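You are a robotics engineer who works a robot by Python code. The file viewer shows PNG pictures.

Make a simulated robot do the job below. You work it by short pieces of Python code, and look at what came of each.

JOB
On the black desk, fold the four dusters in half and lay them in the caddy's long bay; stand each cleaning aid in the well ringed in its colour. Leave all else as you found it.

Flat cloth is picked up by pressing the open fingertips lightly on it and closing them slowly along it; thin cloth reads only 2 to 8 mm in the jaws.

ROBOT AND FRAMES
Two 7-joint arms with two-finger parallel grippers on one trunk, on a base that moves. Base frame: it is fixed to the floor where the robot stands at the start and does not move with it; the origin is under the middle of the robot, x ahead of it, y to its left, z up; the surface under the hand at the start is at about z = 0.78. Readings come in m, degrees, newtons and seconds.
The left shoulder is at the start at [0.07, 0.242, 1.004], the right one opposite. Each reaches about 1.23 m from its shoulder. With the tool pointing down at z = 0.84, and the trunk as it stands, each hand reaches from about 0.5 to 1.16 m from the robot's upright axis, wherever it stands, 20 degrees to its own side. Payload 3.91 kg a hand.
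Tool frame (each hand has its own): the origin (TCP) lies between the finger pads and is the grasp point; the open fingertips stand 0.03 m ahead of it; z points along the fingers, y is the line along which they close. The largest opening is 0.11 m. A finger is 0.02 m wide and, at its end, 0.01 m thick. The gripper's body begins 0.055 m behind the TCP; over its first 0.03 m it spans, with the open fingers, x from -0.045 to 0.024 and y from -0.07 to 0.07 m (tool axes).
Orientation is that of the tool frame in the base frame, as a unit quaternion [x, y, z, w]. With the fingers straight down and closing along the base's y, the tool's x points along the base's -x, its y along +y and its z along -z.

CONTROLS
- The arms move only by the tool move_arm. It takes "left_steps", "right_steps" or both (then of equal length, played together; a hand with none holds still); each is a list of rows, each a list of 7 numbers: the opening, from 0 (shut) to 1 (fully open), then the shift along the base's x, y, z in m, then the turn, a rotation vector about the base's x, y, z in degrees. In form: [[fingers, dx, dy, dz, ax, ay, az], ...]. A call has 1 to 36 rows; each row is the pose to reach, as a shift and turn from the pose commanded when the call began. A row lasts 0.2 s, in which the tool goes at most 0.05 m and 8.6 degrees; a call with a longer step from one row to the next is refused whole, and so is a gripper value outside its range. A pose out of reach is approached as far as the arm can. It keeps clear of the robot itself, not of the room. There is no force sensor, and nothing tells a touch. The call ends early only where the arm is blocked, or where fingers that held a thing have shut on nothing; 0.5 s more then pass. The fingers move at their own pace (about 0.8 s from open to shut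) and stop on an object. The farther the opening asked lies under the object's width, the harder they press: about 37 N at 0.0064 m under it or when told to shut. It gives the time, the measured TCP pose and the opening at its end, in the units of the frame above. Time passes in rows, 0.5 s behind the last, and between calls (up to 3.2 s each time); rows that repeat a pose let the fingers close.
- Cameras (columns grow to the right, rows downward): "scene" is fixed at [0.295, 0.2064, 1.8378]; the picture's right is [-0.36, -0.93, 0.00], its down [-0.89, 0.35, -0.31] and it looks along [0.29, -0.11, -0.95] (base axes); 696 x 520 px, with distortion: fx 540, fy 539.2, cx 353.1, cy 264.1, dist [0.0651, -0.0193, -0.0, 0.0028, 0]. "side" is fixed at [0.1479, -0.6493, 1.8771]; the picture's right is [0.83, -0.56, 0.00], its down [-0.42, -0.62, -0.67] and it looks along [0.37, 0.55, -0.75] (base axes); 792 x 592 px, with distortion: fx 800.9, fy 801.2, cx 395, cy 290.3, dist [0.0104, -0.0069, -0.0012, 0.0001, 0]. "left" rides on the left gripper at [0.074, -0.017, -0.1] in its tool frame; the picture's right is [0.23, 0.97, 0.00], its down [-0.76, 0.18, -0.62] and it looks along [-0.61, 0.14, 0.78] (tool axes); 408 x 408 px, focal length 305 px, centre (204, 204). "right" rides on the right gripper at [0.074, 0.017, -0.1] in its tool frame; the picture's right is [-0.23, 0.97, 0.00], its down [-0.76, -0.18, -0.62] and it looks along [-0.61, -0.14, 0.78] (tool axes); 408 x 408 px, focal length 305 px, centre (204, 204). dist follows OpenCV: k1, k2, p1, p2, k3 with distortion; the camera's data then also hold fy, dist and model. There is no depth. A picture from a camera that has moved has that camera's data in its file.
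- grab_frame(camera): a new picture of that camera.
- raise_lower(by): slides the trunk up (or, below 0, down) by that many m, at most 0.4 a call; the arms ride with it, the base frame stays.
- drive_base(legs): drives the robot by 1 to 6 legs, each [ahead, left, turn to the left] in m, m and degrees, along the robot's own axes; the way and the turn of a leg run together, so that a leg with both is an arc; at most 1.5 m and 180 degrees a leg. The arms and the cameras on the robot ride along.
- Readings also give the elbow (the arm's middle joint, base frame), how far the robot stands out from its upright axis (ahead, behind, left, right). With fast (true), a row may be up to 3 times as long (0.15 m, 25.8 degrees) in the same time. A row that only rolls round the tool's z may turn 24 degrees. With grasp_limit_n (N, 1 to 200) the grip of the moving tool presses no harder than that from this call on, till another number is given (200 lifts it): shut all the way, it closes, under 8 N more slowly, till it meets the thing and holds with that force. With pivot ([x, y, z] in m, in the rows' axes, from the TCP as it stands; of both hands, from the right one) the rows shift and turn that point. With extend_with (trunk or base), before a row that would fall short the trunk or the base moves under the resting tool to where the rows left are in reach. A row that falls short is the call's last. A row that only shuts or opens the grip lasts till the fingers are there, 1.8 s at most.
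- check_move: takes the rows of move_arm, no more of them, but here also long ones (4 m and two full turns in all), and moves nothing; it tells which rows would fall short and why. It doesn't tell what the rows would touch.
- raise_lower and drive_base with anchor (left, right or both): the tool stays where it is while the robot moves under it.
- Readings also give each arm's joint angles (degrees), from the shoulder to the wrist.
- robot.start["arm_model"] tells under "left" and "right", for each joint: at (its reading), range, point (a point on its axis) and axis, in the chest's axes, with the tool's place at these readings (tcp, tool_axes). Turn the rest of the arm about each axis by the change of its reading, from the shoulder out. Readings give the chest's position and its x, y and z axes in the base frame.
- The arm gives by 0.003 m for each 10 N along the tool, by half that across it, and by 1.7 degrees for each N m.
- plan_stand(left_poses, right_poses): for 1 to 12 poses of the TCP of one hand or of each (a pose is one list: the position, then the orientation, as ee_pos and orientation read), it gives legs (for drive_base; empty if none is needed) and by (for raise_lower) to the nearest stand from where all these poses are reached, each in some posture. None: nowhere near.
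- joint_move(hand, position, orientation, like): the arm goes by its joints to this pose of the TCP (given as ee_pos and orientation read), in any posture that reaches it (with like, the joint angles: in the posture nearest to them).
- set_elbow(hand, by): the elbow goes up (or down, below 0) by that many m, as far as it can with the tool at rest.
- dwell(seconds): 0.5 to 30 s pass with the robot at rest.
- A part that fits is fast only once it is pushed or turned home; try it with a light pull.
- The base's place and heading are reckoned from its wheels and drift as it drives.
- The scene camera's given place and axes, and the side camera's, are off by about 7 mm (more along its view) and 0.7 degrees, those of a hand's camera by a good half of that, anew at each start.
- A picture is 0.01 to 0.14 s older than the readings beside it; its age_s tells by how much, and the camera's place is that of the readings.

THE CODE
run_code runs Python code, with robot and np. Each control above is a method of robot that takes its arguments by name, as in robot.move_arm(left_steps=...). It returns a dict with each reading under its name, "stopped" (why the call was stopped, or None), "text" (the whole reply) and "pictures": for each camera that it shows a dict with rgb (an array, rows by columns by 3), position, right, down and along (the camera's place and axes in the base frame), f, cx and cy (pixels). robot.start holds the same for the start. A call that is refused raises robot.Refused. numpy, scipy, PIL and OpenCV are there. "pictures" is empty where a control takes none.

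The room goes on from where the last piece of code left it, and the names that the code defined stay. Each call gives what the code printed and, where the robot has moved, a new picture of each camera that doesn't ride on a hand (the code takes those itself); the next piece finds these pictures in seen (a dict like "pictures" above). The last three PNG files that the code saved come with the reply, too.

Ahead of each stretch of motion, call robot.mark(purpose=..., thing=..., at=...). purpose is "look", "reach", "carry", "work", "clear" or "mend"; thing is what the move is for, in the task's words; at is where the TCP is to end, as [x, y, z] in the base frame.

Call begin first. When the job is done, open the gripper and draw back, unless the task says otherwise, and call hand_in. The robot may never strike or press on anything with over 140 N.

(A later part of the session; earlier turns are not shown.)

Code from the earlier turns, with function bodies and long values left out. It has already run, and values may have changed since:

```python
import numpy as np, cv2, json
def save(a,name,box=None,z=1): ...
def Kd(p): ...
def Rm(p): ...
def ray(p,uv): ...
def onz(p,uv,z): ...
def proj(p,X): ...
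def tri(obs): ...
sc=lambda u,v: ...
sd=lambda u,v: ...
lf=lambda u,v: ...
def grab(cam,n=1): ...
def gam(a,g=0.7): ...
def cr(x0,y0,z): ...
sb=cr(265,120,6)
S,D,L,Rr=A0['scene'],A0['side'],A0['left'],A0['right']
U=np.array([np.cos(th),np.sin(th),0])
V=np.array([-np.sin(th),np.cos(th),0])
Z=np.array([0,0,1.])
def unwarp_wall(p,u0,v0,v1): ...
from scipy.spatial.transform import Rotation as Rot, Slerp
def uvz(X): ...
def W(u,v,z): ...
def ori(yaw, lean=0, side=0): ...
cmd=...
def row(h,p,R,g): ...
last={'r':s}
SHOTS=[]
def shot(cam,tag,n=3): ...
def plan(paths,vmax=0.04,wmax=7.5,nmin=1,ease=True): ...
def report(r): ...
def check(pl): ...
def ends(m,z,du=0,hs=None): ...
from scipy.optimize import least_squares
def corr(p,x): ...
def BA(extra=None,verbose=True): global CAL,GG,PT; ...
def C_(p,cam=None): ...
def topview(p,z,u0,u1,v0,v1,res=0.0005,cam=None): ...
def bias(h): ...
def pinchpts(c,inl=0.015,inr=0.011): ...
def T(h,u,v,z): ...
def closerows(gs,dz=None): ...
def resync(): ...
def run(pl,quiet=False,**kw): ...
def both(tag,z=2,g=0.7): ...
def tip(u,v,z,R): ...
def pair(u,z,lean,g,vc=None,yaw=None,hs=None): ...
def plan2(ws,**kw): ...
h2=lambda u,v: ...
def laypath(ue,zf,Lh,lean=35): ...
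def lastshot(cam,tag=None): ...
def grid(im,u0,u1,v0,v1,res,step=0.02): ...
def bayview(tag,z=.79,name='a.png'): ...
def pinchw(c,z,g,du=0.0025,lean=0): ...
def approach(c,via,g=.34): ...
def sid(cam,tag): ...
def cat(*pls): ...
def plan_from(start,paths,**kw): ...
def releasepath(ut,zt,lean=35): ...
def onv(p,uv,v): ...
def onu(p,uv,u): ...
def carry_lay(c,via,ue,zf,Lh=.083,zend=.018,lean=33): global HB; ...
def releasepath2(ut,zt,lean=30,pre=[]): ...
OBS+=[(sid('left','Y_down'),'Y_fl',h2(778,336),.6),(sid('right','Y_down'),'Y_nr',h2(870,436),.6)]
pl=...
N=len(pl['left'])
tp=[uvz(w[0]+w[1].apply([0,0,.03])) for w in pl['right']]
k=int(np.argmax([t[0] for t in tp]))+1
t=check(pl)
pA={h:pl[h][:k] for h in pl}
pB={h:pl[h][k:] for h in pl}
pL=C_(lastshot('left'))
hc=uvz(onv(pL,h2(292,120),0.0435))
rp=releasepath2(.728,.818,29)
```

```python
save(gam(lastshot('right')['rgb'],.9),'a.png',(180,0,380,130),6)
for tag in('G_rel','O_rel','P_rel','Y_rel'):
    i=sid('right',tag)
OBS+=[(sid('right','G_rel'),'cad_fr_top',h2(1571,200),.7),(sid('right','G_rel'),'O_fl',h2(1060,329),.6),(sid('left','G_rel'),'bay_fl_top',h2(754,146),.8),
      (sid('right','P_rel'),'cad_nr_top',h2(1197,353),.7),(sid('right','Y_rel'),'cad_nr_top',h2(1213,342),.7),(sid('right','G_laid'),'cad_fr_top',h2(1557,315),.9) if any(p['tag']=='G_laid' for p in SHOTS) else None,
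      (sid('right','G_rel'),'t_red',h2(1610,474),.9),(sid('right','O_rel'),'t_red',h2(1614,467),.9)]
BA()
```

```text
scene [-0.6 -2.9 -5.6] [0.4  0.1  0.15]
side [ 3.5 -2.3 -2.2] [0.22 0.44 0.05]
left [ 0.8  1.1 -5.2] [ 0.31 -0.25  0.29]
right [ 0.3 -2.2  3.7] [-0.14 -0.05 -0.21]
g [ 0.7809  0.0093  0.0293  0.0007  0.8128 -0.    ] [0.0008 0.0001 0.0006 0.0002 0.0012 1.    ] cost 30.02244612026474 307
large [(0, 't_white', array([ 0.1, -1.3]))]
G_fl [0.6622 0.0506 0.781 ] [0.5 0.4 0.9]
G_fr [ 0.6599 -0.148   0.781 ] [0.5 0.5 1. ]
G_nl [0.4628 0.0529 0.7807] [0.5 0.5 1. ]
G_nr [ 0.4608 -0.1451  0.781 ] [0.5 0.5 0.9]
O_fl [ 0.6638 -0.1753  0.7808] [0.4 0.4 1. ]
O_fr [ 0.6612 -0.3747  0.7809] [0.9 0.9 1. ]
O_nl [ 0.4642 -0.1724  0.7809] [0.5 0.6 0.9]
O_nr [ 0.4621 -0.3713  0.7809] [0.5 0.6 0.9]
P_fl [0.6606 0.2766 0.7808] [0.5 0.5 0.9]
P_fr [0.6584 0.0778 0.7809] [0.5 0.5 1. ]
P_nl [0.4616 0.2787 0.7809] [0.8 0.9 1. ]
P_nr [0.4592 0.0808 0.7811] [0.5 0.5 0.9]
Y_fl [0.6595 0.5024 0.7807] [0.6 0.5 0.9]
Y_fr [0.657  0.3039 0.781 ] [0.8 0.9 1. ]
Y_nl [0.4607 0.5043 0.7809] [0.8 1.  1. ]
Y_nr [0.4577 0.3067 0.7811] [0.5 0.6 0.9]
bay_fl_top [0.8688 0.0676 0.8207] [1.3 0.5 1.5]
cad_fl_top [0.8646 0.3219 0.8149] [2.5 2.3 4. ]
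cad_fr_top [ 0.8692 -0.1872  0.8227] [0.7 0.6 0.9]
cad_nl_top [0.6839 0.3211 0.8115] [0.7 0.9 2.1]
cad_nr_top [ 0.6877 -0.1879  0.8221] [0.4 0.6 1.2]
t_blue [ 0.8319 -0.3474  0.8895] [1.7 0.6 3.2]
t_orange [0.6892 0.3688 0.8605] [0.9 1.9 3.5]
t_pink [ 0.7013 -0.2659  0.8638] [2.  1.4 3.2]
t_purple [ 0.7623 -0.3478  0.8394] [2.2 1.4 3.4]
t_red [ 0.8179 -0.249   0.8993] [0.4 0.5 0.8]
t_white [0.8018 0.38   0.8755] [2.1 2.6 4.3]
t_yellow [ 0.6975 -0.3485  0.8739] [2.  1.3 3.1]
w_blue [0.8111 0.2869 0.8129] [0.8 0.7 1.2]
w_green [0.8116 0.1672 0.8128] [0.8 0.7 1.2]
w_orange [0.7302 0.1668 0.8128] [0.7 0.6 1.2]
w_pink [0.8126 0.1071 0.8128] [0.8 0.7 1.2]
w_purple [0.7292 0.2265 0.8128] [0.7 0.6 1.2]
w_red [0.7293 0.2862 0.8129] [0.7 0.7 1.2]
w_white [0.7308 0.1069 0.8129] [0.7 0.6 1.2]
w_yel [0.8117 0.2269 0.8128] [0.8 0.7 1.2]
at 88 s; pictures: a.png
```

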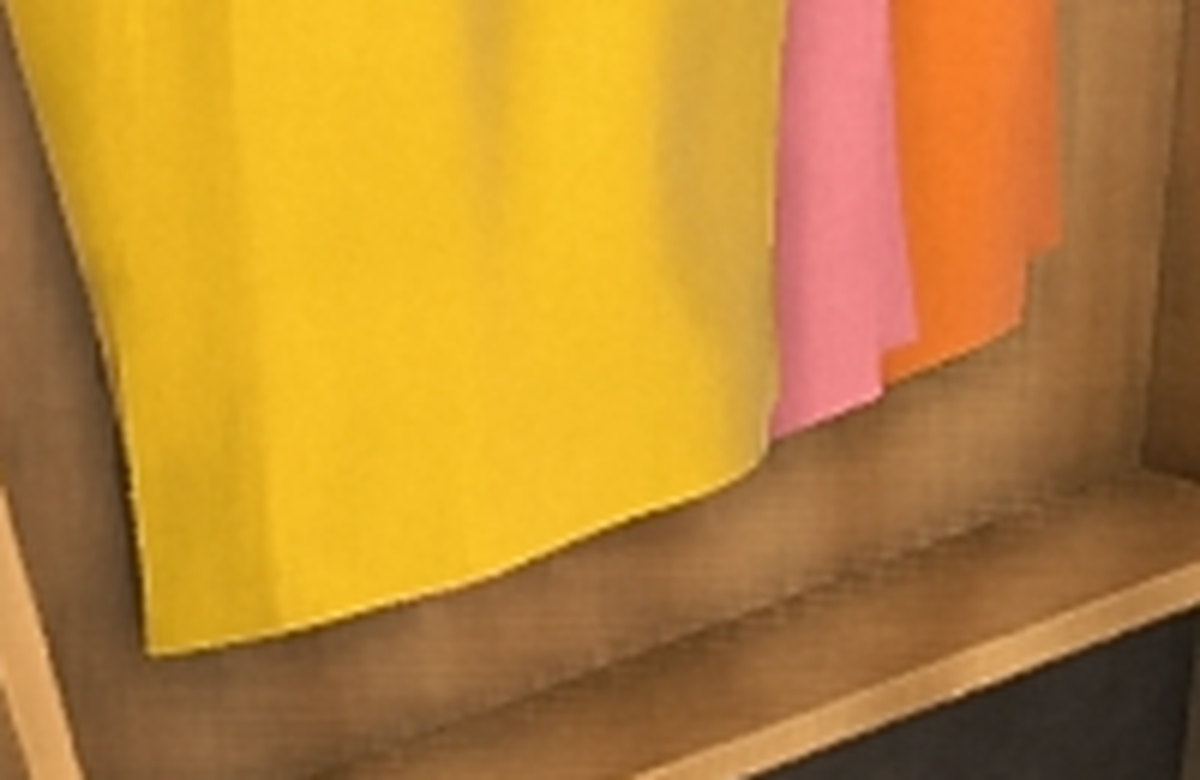

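```python
from scipy.ndimage import map_coordinates
def ringfit(p,c,z,r0,r1,cam=None):
    q=C_(p,cam); img=p['rgb'].astype(float); c=np.array(c[:2],float)
    out=[]
    for it in range(2):
        rs=np.arange(r0,r1,0.0001); P=[]
        for a in np.radians(np.arange(0,360,5)):
            d=np.array([np.cos(a),np.sin(a)]); X=np.c_[c+rs[:,None]*d,np.full(len(rs),z)]
            uv=proj(q,X)
            if uv.min()<1 or uv[:,0].max()>img.shape[1]-2 or uv[:,1].max()>img.shape[0]-2: continue
            col=np.array([map_coordinates(img[...,k],[uv[:,1],uv[:,0]],order=1) for k in range(3)]).T
            from scipy.ndimage import gaussian_filter1d
            g=np.linalg.norm(gaussian_filter1d(col,5,axis=0,order=1),axis=1); P.append(c+rs[np.argmax(g)]*d)
        P=np.array(P)
        o=least_squares(lambda x:(np.linalg.norm(P-x[:2],axis=1)-x[2])*1000,[*c,(r0+r1)/2],loss='cauchy',f_scale=.3); c=o.x[:2]
    return np.r_[c,z],o.x[2],np.median(np.abs(o.fun)),len(P)
guess={'blue':.0175,'yel':.0125,'green':.02,'pink':.0145,'red':.0155,'purple':.0225,'orange':.0125,'white':.016}
WELL={}
for k,g in guess.items():
    a=ringfit(L,PT['w_'+k],.8128,g-.003,g+.003); b=ringfit(L,PT['w_'+k],.8128,a[1]+.003,a[1]+.009)
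    print(k,uvz(a[0]),'r_in %.4f'%a[1],'%.2f'%a[2],uvz(b[0]),'r_out %.4f'%b[1],'%.2f'%b[2]); WELL[k]=(a[0],a[1],b[1])
for tag in('G_rel','G_laid','Y_laid','Y_rel'):
    for k in('white','pink'):
        try:
            a=ringfit(lastshot('left',tag),PT['w_'+k],.8128,WELL[k][1]-.003,WELL[k][1]+.003); print(tag,k,uvz(a[0]),a[1:])
        except Exception as e: print(e)
save(grid(gam(topview(L,.8128,.67,.88,.05,.5,.0003)),.67,.88,.05,.5,.0003),'a.png')
```

```text
blue [0.8121 0.2867 0.8128] r_in 0.0189 0.18 [0.8118 0.2866 0.8128] r_out 0.0251 0.15
yel [0.8125 0.2269 0.8128] r_in 0.0139 0.12 [0.8124 0.2269 0.8128] r_out 0.0201 0.17
green [0.8128 0.1672 0.8128] r_in 0.0217 0.16 [0.8128 0.1671 0.8128] r_out 0.0281 0.12
pink [0.8135 0.1072 0.8128] r_in 0.0154 0.14 [0.8136 0.1071 0.8128] r_out 0.0216 0.24
red [0.7304 0.2863 0.8128] r_in 0.0169 0.14 [0.7303 0.2861 0.8128] r_out 0.0231 0.10
purple [0.731  0.2264 0.8128] r_in 0.0233 0.28 [0.7307 0.2264 0.8128] r_out 0.0296 0.13
orange [0.7313 0.1665 0.8128] r_in 0.0144 0.08 [0.7312 0.1666 0.8128] r_out 0.0207 0.10
white [0.7315 0.1067 0.8128] r_in 0.0181 0.06 [0.7317 0.1067 0.8128] r_out 0.0247 0.12
operands could not be broadcast together with shapes (0,) (2,) 
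G_rel pink [0.8115 0.1071 0.8128] (np.float64(0.015335551366859873), np.float64(0.013876204348829864), 30)
G_laid white [0.731  0.106  0.8128] (np.float64(0.017786975284761405), np.float64(0.024340516628806874), 15)
G_laid pink [0.8117 0.107  0.8128] (np.float64(0.015187802934186279), np.float64(0.05198318814641188), 31)
Y_laid white [0.7307 0.1066 0.8128] (np.float64(0.018270601243280532), np.float64(0.04866098449391246), 17)
Y_laid pink [0.8115 0.1071 0.8128] (np.float64(0.015217152580690963), np.float64(0.03519628627898265), 37)
Y_rel white [0.7301 0.1069 0.8128] (np.float64(0.018576023529191518), np.float64(0.05608797619673089), 10)
Y_rel pink [0.8113 0.1072 0.8128] (np.float64(0.015342269722142008), np.float64(0.07632694249814359), 38)
at 88 s; pictures: a.png
```

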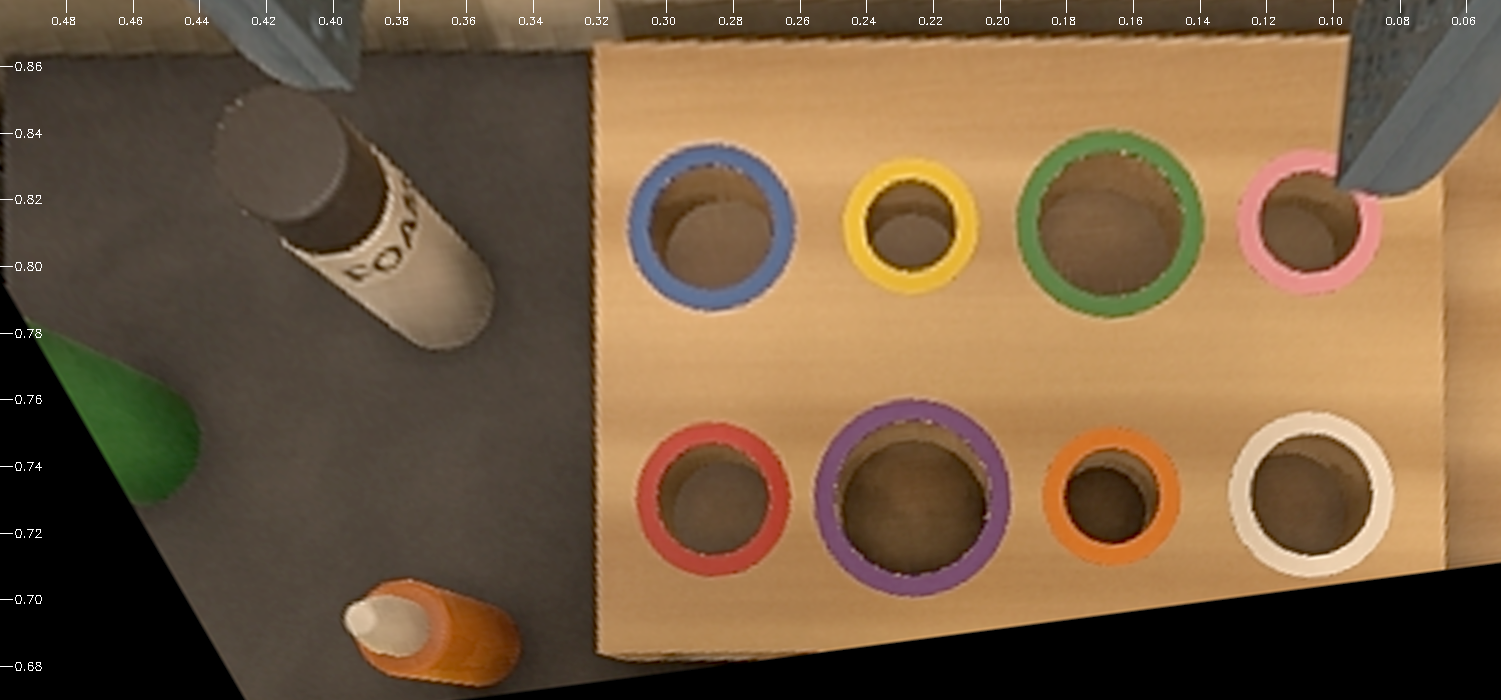

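```python
AID={k:uvz(PT['t_'+k]) for k in['blue','orange','pink','purple','red','white','yellow']}
AID['green']=uvz(tri([(C_(D),sb(164,116)),(C_(lastshot('scene','P_down')),(99.3,296.6))])[0])
print(AID)
def elev(p,c,res=0.0003,hw=0.03,z0=.765,z1=.915,cam=None):
    q=C_(p,cam); c3=W(c[0],c[1],0); d=c3-q['position']; d[2]=0; d/=np.linalg.norm(d); t=np.array([d[1],-d[0],0])
    zs=np.arange(z1,z0,-res); ts=np.arange(-hw,hw,res)
    G=c3+ts[None,:,None]*t+zs[:,None,None]*Z
    uv=proj(q,G.reshape(-1,3)).reshape(len(zs),len(ts),2).astype(np.float32)
    im=gam(cv2.remap(p['rgb'],uv[...,0],uv[...,1],cv2.INTER_CUBIC),.6).copy()
    for x in(-.02,-.01,0,.01,.02):
        X=int((x+hw)/res)
        for y in range(0,len(zs),8): im[y:y+2,X]=(0,255,255)
    for z in np.arange(.78,z1,.02):
        y=int((z1-z)/res); im[y,:10]=255; cv2.putText(im,'%.2f'%z,(10,y+4),0,.35,(255,255,255),1)
    return im
Dy=lastshot('side','Y_down'); Dp=lastshot('side','P_down'); Sp=lastshot('scene','P_down')
rows_=[np.hstack([elev(D if k in('green','white','orange') else Dy,AID[k]) for k in AID]),np.hstack([elev(Sp if k in('green','white','orange') else S,AID[k]) for k in AID])]
save(np.vstack(rows_),'a.png')
Rg=lastshot('right','G_rel')
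save(np.hstack([elev(L,AID['white']),elev(L,AID['orange']),elev(L,AID['green']),elev(Rr,AID['blue']),elev(Rr,AID['red']),elev(Rg,AID['red']),elev(lastshot('right','P_rel'),AID['pink']),elev(lastshot('right','G_hover'),AID['pink'])]),'b.png')
```

```text
{'blue': array([ 0.8319, -0.3474,  0.8895]), 'orange': array([0.6892, 0.3688, 0.8605]), 'pink': array([ 0.7013, -0.2659,  0.8638]), 'purple': array([ 0.7623, -0.3478,  0.8394]), 'red': array([ 0.8179, -0.249 ,  0.8993]), 'white': array([0.8018, 0.38  , 0.8755]), 'yellow': array([ 0.6975, -0.3485,  0.8739]), 'green': array([0.7533, 0.4786, 0.8663])}
at 88 s; pictures: a.png, b.png
```

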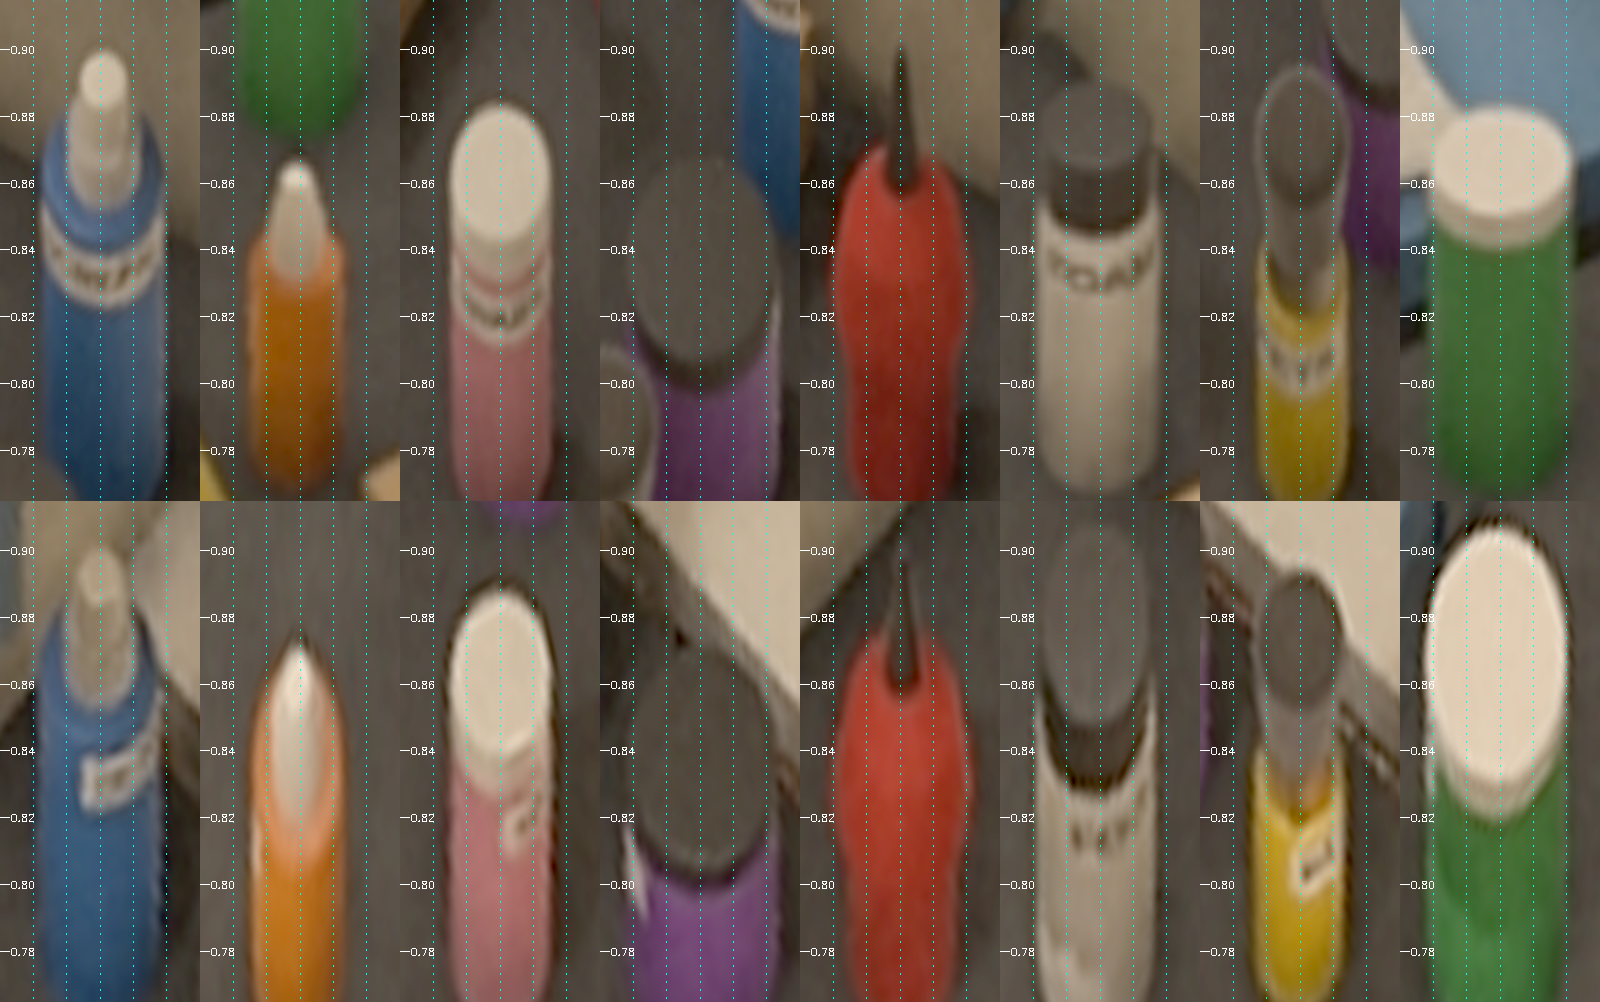

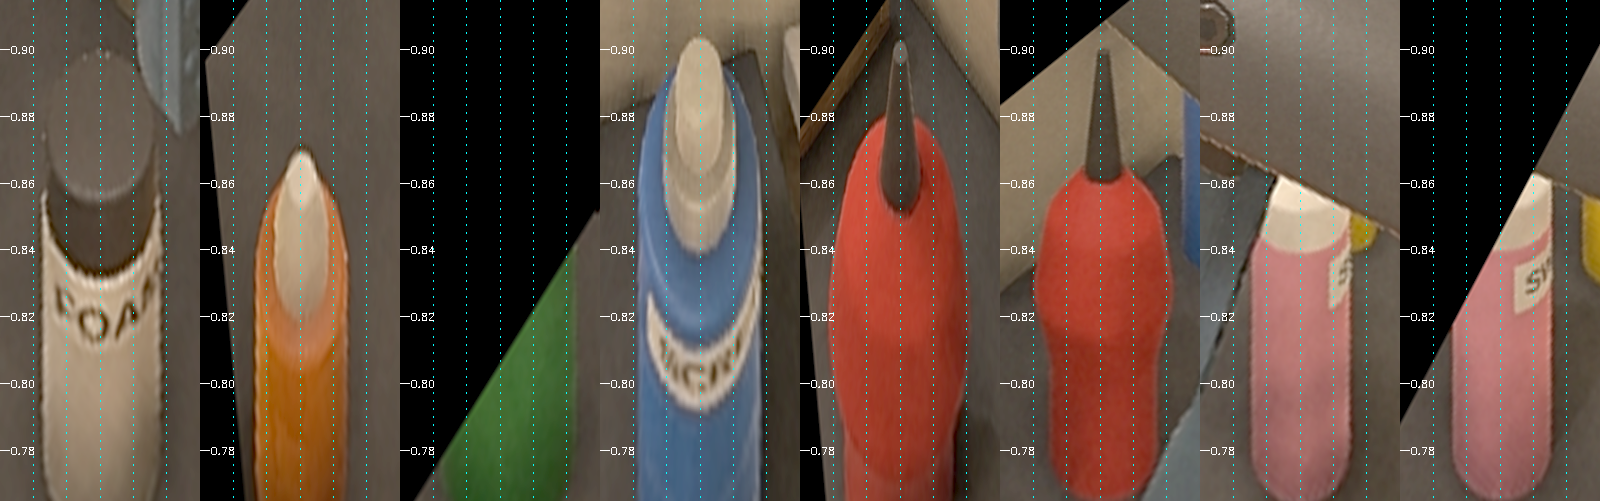

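```python
def gori(lean,yaw=0): return Rot.from_euler('z',yaw,degrees=True)*ori(6,lean)
def gpose(u,v,zc,lean,g,yaw=0,d=0.012):
    R=gori(lean,yaw); return (W(u,v,zc)-R.apply([0,0,d]),R,g)
RAD=dict(blue=.018,orange=.0135,pink=.0145,purple=.0225,red=.016,white=.0173,yellow=.013,green=.021)
a=AID['pink']; b=AID['green']
wr=gpose(a[0],a[1],.905,12,.50); wl=gpose(b[0],b[1],.915,12,.62)
def mid(h,w,f,dz=0,du=0):
    R=Slerp([0,1],Rot.concatenate([cmd[h][1],w[1]]))(f); return (cmd[h][0]*(1-f)+w[0]*f+dz*Z+du*U,R,cmd[h][2]*(1-f)+w[2]*f)
pl=plan({'right':[mid('right',wr,.5,.012),wr],'left':[mid('left',wl,.5,.022),wl]})
t=check(pl); print(len(pl['left']),t); assert 'every row' in t
robot.mark(purpose='reach',thing='pink cleaning aid',at=[float(x) for x in gpose(a[0],a[1],.84,12,.5)[0]])
r=run(pl)
both('pink_hover');
save(gam(shot('side','pink_hover',4)['rgb']),'b.png',(400,230,600,400),6)
```

```text
13 every row is in reach
left uvz [0.7505 0.4782 0.9261] err mm [-0.4 -0.4 -0.6] rot err [ 0.2  0.2 -0.2] w 0.0669 q [108.3, 78.9, -98.0, 109.2, 89.1, -88.4, 35.9] elb [0.205, 0.766, 1.043]
right uvz [ 0.6986 -0.2661  0.9159] err mm [-0.1 -0.2 -0.8] rot err [-0.1  0.  -0. ] w 0.0541 q [107.3, 50.1, -99.3, 116.0, -88.9, 82.5, -120.4] elb [0.43, -0.634, 1.109]
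t 92.1 stopped None chest [0.008, 0.0017, 1.0026] base [-0.0, -0.0009, 0.0]
at 92 s; pictures: scene, side, a.png, b.png
```

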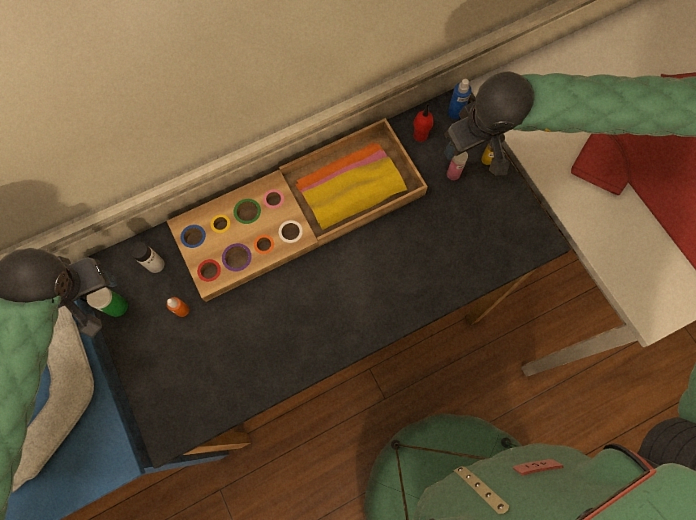

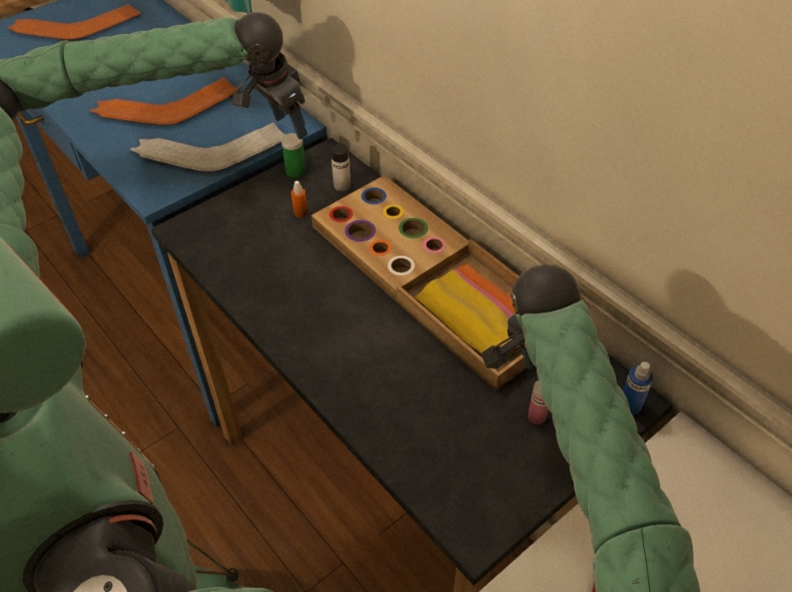

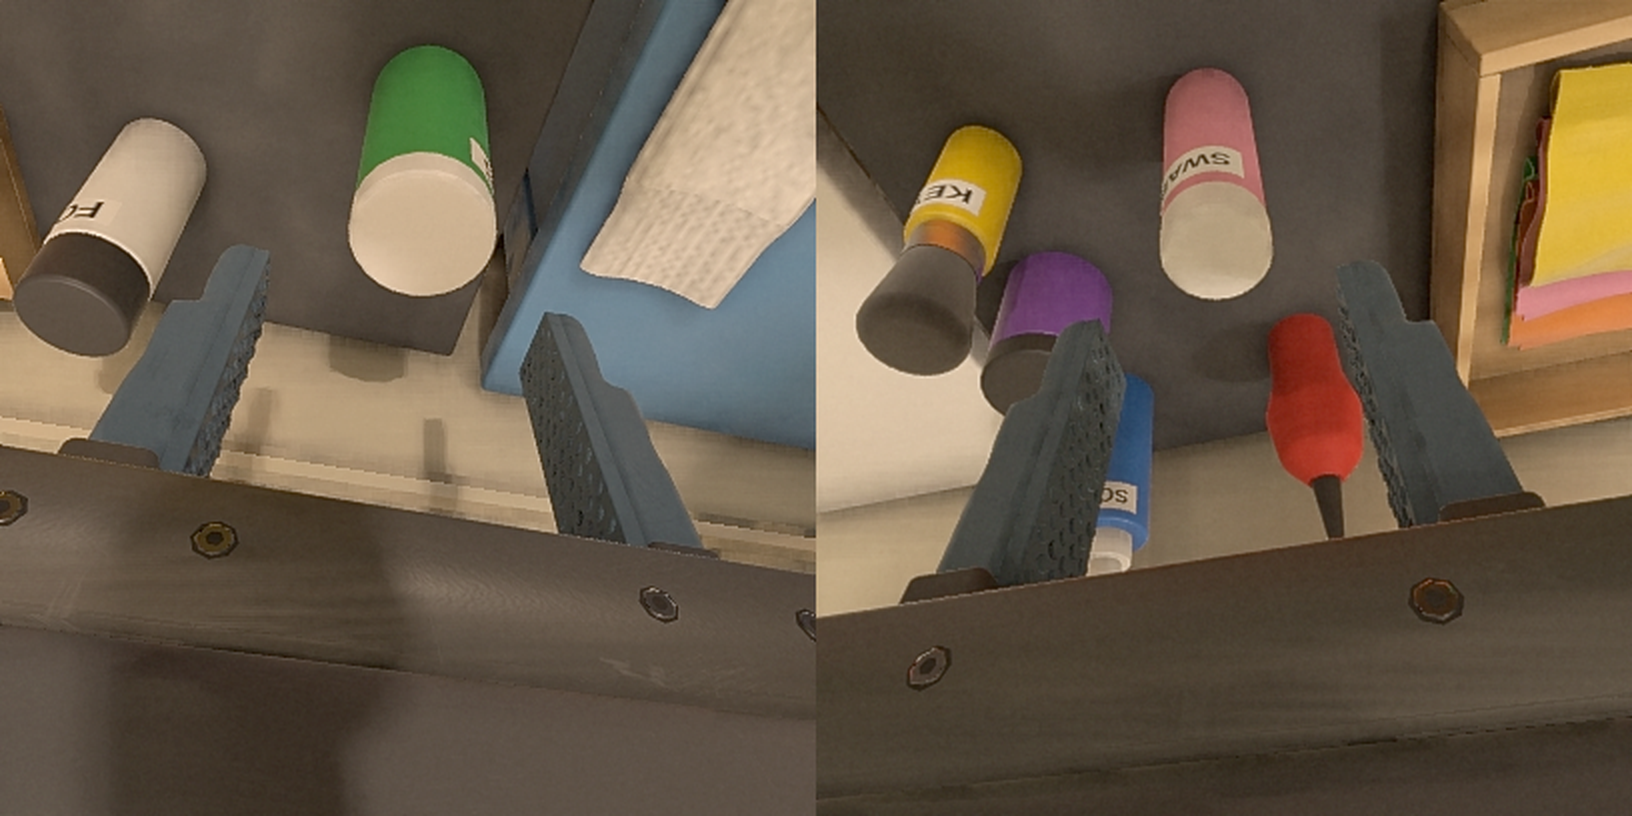

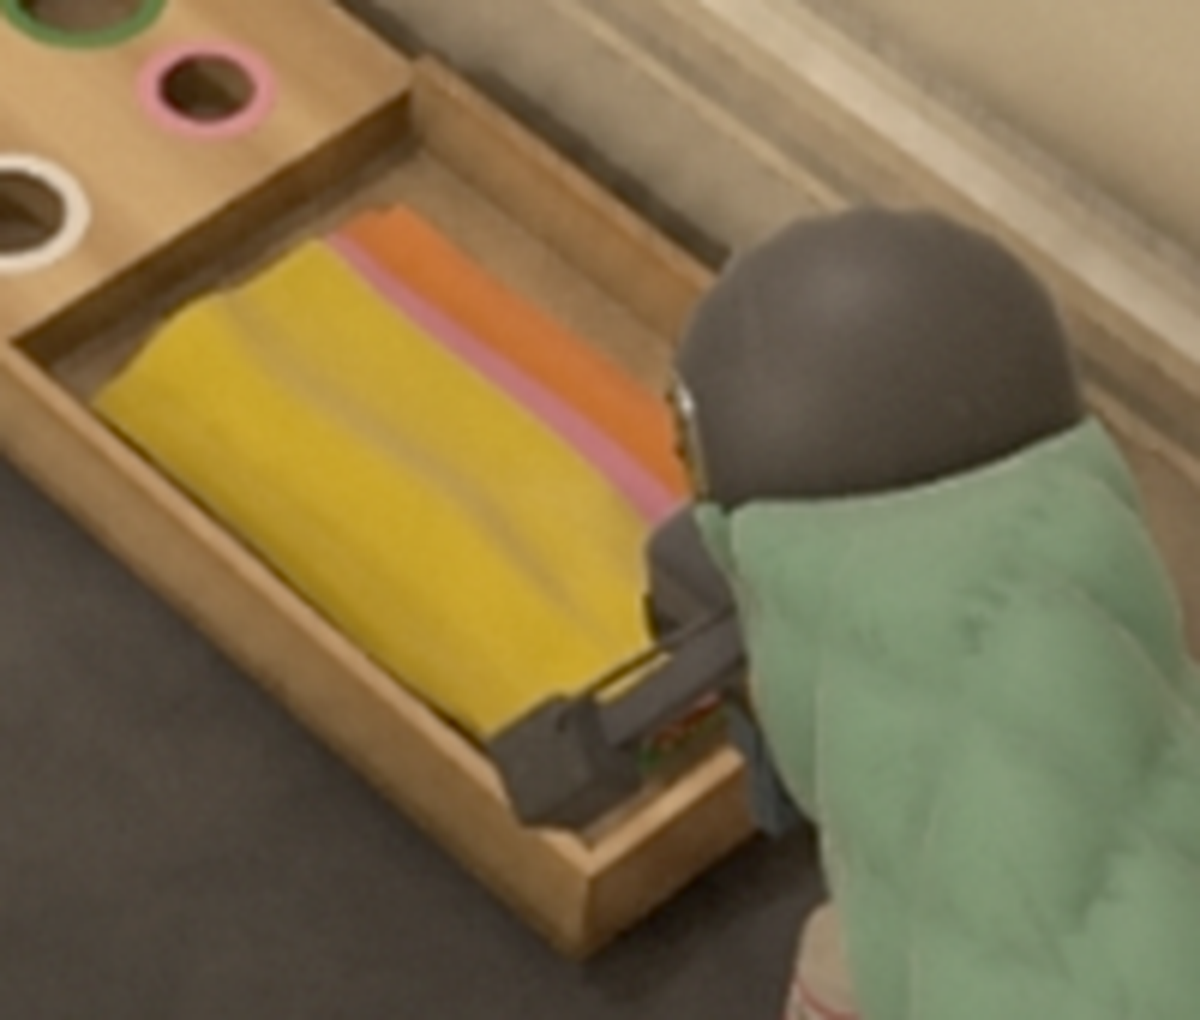

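```python
from scipy.ndimage import gaussian_filter1d
def lin(p): return (p['rgb'].astype(float)/255)**1.0
def edge_search(img,uv,nn,w):
    ts=np.arange(-w,w+.01,.1); out=[];st=[]
    for a,n in zip(uv,nn):
        t_=np.array([-n[1],n[0]]); col=0
        for o in(-1,0,1):
            P=a+ts[:,None]*n+o*t_*.7
            col=col+np.array([map_coordinates(img[...,k],[P[:,1],P[:,0]],order=1,mode='nearest') for k in range(3)]).T
        g=np.linalg.norm(gaussian_filter1d(col,7,axis=0,order=1,mode='nearest'),axis=1); j=np.argmax(g); out.append(ts[j]); st.append(g[j])
    return np.array(out),np.array(st)
def cylpts(q,B,ax,r,h0,h1,arc=True):
    d=q['position']-B; dp=d-ax*(d@ax); Dd=np.linalg.norm(dp); e1=dp/Dd; e2=np.cross(ax,e1); al=np.arccos(r/Dd)
    P=[];Q=[];sg=[]
    for s_ in(1,-1):
        n=np.cos(al)*e1+s_*np.sin(al)*e2
        for h in np.linspace(h0,h1,14): P.append(B+r*n+h*ax); Q.append(B+r*n+(h+1e-4)*ax)
    if arc:
        for a in np.linspace(-al*.85,al*.85,22):
            P.append(B+r*(np.cos(a)*e1+np.sin(a)*e2)); Q.append(B+r*(np.cos(a+.01)*e1+np.sin(a+.01)*e2))
    a=proj(q,P); t=proj(q,Q)-a; t/=np.linalg.norm(t,axis=1)[:,None]
    return a,np.c_[-t[:,1],t[:,0]]
def cylfit(p,B,r,h1,free='uvr',h0=.003,ax=Z,ws=(5,2.5,1.5),cam=None,draw=None):
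    q=C_(p,cam); img=lin(p); x=dict(u=0.,v=0.,z=0.,r=0.,a=0.,b=0.)
    def mk(vec):
        y=dict(x); y.update(dict(zip(free,vec))); A=ax+y['a']*U*10+y['b']*V*10
        return B+W(y['u'],y['v'],y['z']),A/np.linalg.norm(A),r+y['r']
    vec=np.zeros(len(free))
    for w in ws:
        a,n=cylpts(q,*mk(vec),h0,h1); t,st=edge_search(img,a,n,w); E=a+t[:,None]*n
        o=least_squares(lambda v_:((cylpts(q,*mk(v_),h0,h1)[0]-E)*n).sum(1),vec,loss='cauchy',f_scale=.3,x_scale=1e-3,diff_step=None); vec=o.x
    Bf,Af,rf=mk(vec)
    if draw is not None: draw.append((cylpts(q,Bf,Af,rf,h0,h1)[0],E))
    return dict(B=Bf,uvz=uvz(Bf),ax=np.round(np.degrees([Af@U,Af@V]),2),r=round(rf,5),res=round(float(np.median(np.abs(o.fun))),2),A=Af)
def show(p,dr,name,z=3,box=None):
    im=cv2.resize(gam(p['rgb']),None,fx=z,fy=z,interpolation=cv2.INTER_CUBIC)
    for M,E in dr:
        for m in M: cv2.circle(im,tuple(int(round(c)) for c in (m+.5)*z-.5),1,(0,255,255),-1)
    if box: im=im[box[1]*z:box[3]*z,box[0]*z:box[2]*z]
    save(im,name)
def pf(n,f): print(n,f['uvz'],'ax',f['ax'],'r',f['r'],'res',f['res'])
ZD=.780; FIT={}
pr=lastshot('right'); plf=lastshot('left'); dr=[];dl=[]
for k,p,h,d_ in(('pink',pr,.06,dr),('yellow',pr,.04,dr),('purple',pr,.03,dr),('red',pr,.022,dr),('green',plf,.06,dl),('white',plf,.06,dl)):
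    FIT[k]=cylfit(p,W(*AID[k][:2],ZD),RAD[k],h,draw=d_); pf(k,FIT[k]); print('   was',AID[k])
show(pr,dr,'a.png',4,(0,0,408,300)); show(plf,dl,'b.png',4,(0,0,408,220))
```

```text
pink [ 0.7024 -0.2658  0.78  ] ax [0. 0.] r 0.01461 res 0.1
   was [ 0.7013 -0.2659  0.8638]
yellow [ 0.6992 -0.3487  0.78  ] ax [0. 0.] r 0.01317 res 0.09
   was [ 0.6975 -0.3485  0.8739]
purple [ 0.763  -0.3483  0.78  ] ax [0. 0.] r 0.02263 res 0.1
   was [ 0.7623 -0.3478  0.8394]
red [ 0.8189 -0.249   0.78  ] ax [0. 0.] r 0.01617 res 0.1
   was [ 0.8179 -0.249   0.8993]
green [0.7569 0.4817 0.78  ] ax [0. 0.] r 0.02111 res 0.11
   was [0.7533 0.4786 0.8663]
white [0.8045 0.3817 0.78  ] ax [0. 0.] r 0.01763 res 0.08
   was [0.8018 0.38   0.8755]
at 92 s; pictures: a.png, b.png
```

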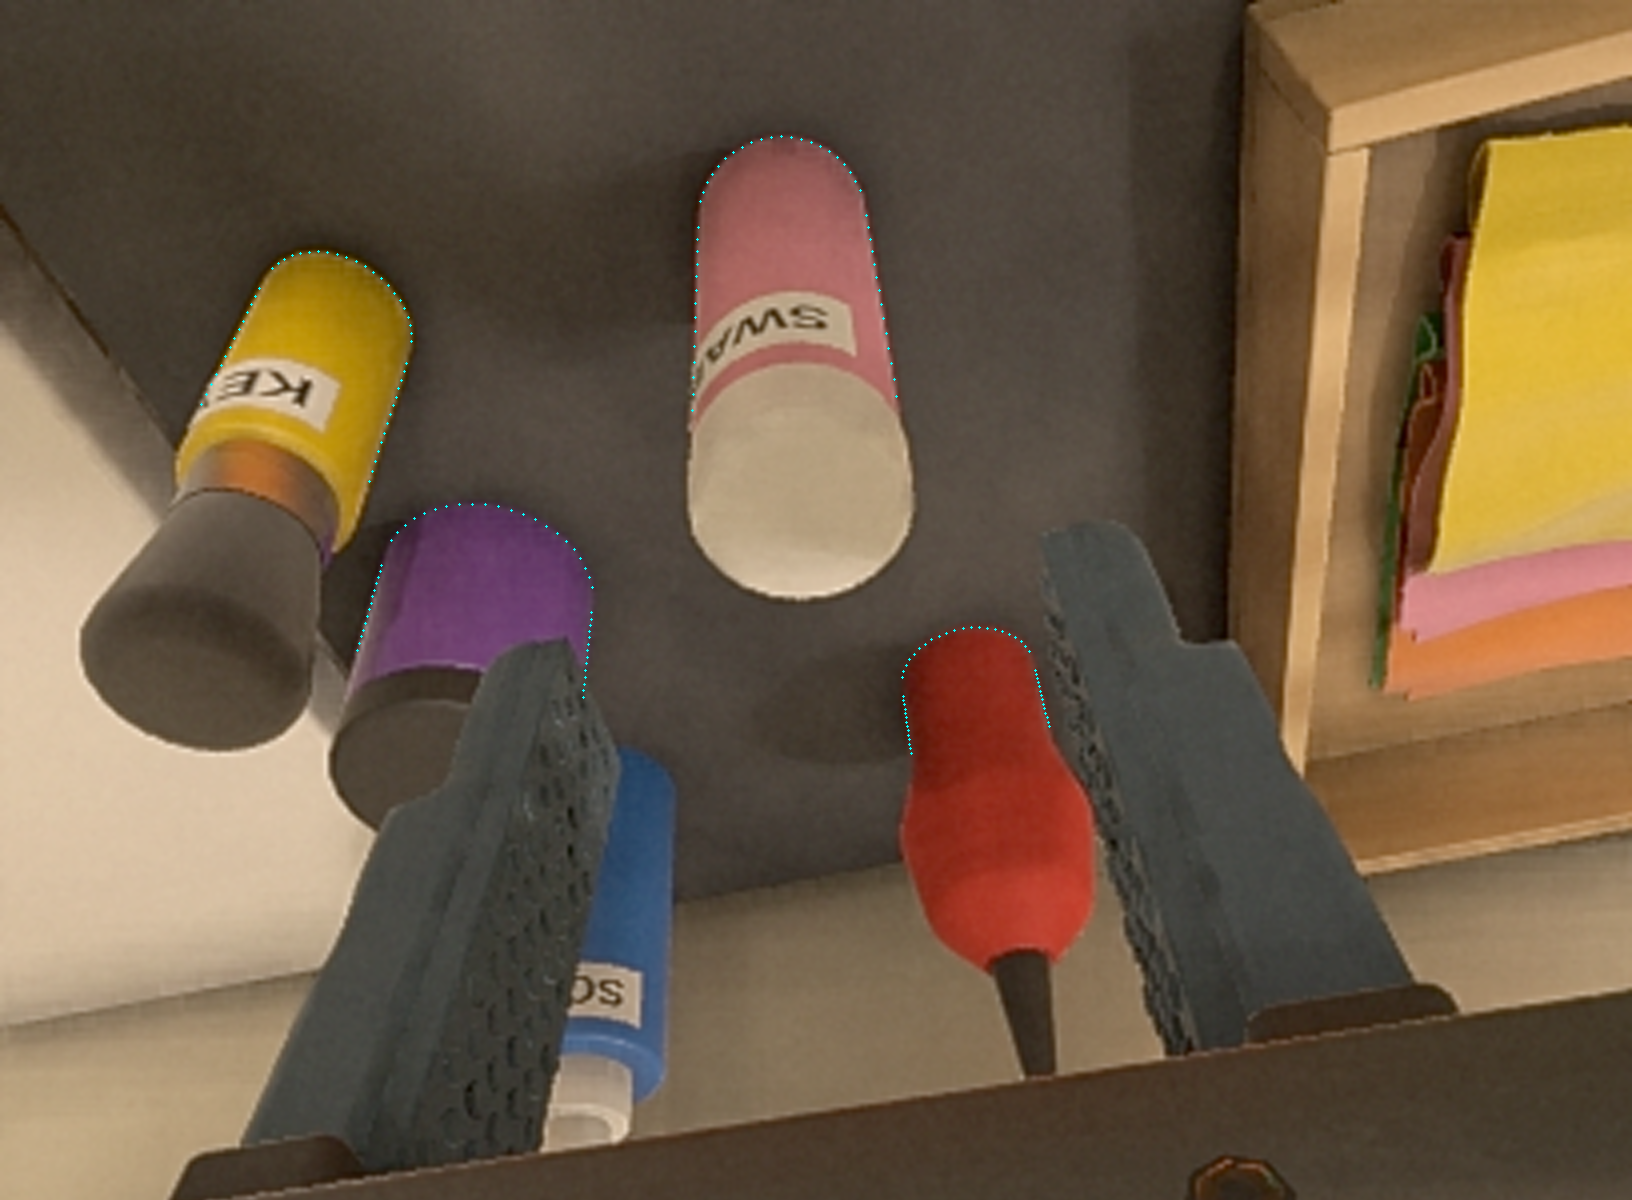

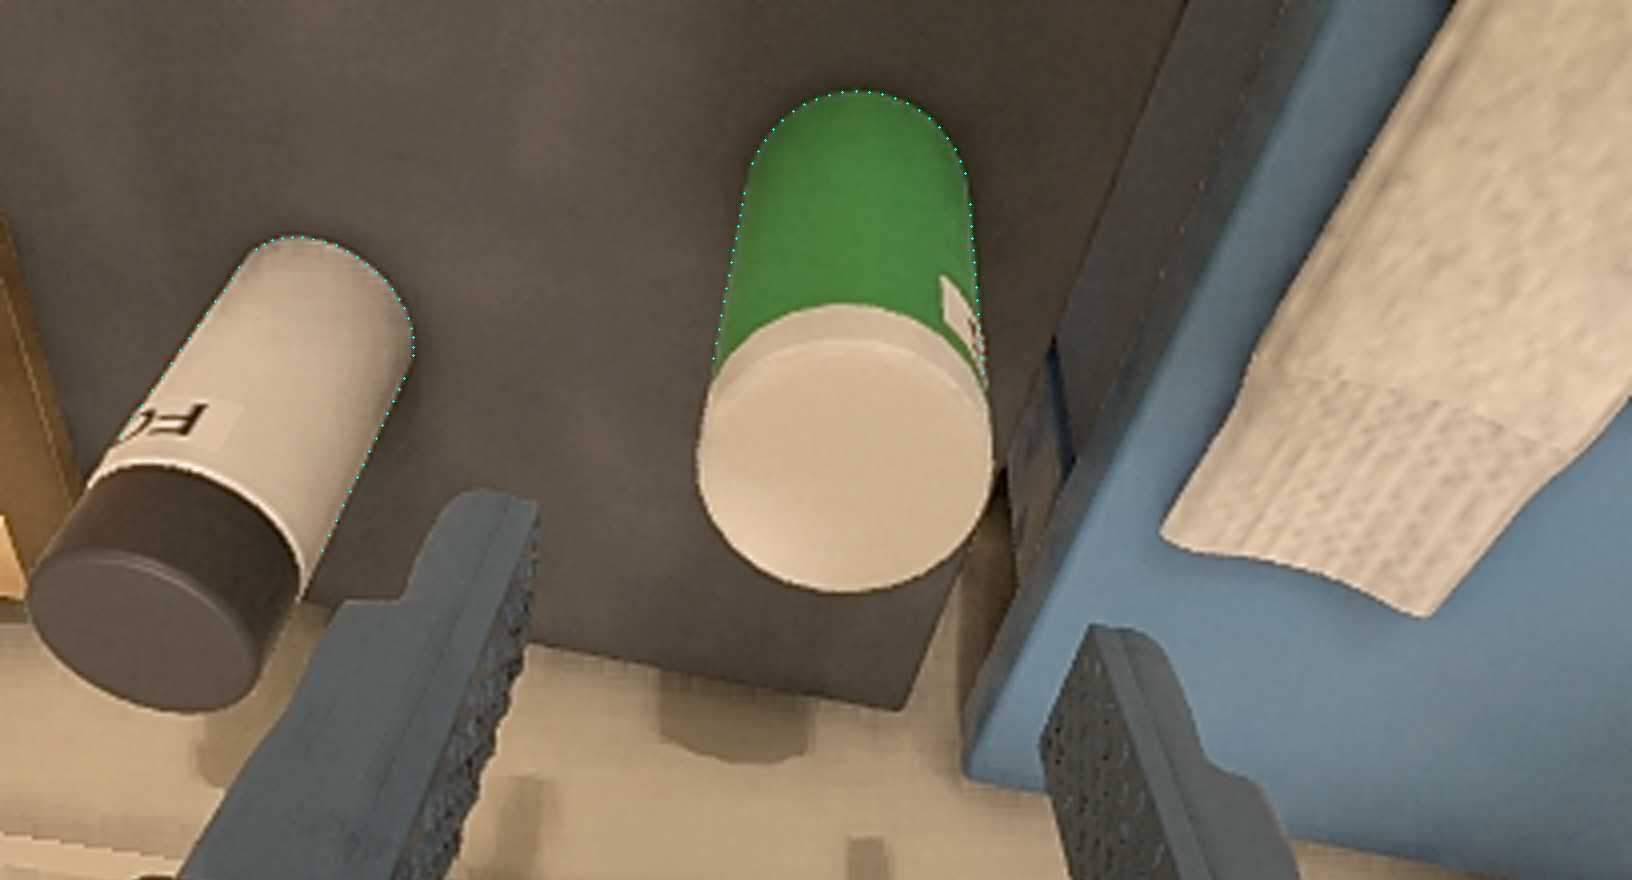

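```python
def one(h,ws,**kw): return plan({h:ws},**kw)
def rep1(h,r):
    p=np.array(r[h+'_ee_pos']); e=np.degrees((Rot.from_quat(r[h+'_orientation'])*cmd[h][1].inv()).as_rotvec())
    print(h,'uvz',uvz(p),'err mm',np.round(1000*(uvz(p)-uvz(cmd[h][0])),1),'rot err',np.round(e,1),'w',r[h+'_width'],'t',r['time_s'],r['stopped'])
def run1(h,pl,**kw):
    r=run(pl,quiet=True,**kw); rep1(h,r); return r
def shut(h,lim=20): return run1(h,{h:[(cmd[h][0],cmd[h][1],0)]},grasp_limit_n=lim)
def told(h): return np.array(last['r'][h+'_ee_pos']),Rot.from_quat(last['r'][h+'_orientation'])
G_={}
pl=one('right',[gpose(.7016,-.2658,.84,12,.46)],vmax=.02)
r=run1('right',pl)
p=shot('right','pink_down'); f0=cylfit(p,FIT['pink']['B'],RAD['pink'],.04); pf('open',f0)
assert abs(f0['uvz'][1]+.2658)<.002
r=shut('right')
p=shot('right','pink_grip'); dr=[]; f1=cylfit(p,f0['B'],RAD['pink'],.04,draw=dr); pf('shut',f1); pf('tilt',cylfit(p,f0['B'],RAD['pink'],.055,free='uvab'))
show(p,dr,'a.png',3)
```

```text
right uvz [ 0.6991 -0.2655  0.8514] err mm [-0.   0.3 -0.3] rot err [-0.1  0.2 -0. ] w 0.0512 t 93.4 None
open [ 0.7025 -0.2659  0.78  ] ax [0. 0.] r 0.01462 res 0.09
right uvz [ 0.6987 -0.266   0.851 ] err mm [-0.4 -0.2 -0.7] rot err [-0.1  0.2 -0. ] w 0.0282 t 94.9 None
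shut [ 0.7024 -0.2658  0.78  ] ax [0. 0.] r 0.01467 res 0.15
tilt [ 0.7023 -0.2655  0.78  ] ax [-0.94 -0.5 ] r 0.0145 res 0.12
at 95 s; pictures: scene, side, a.png
```

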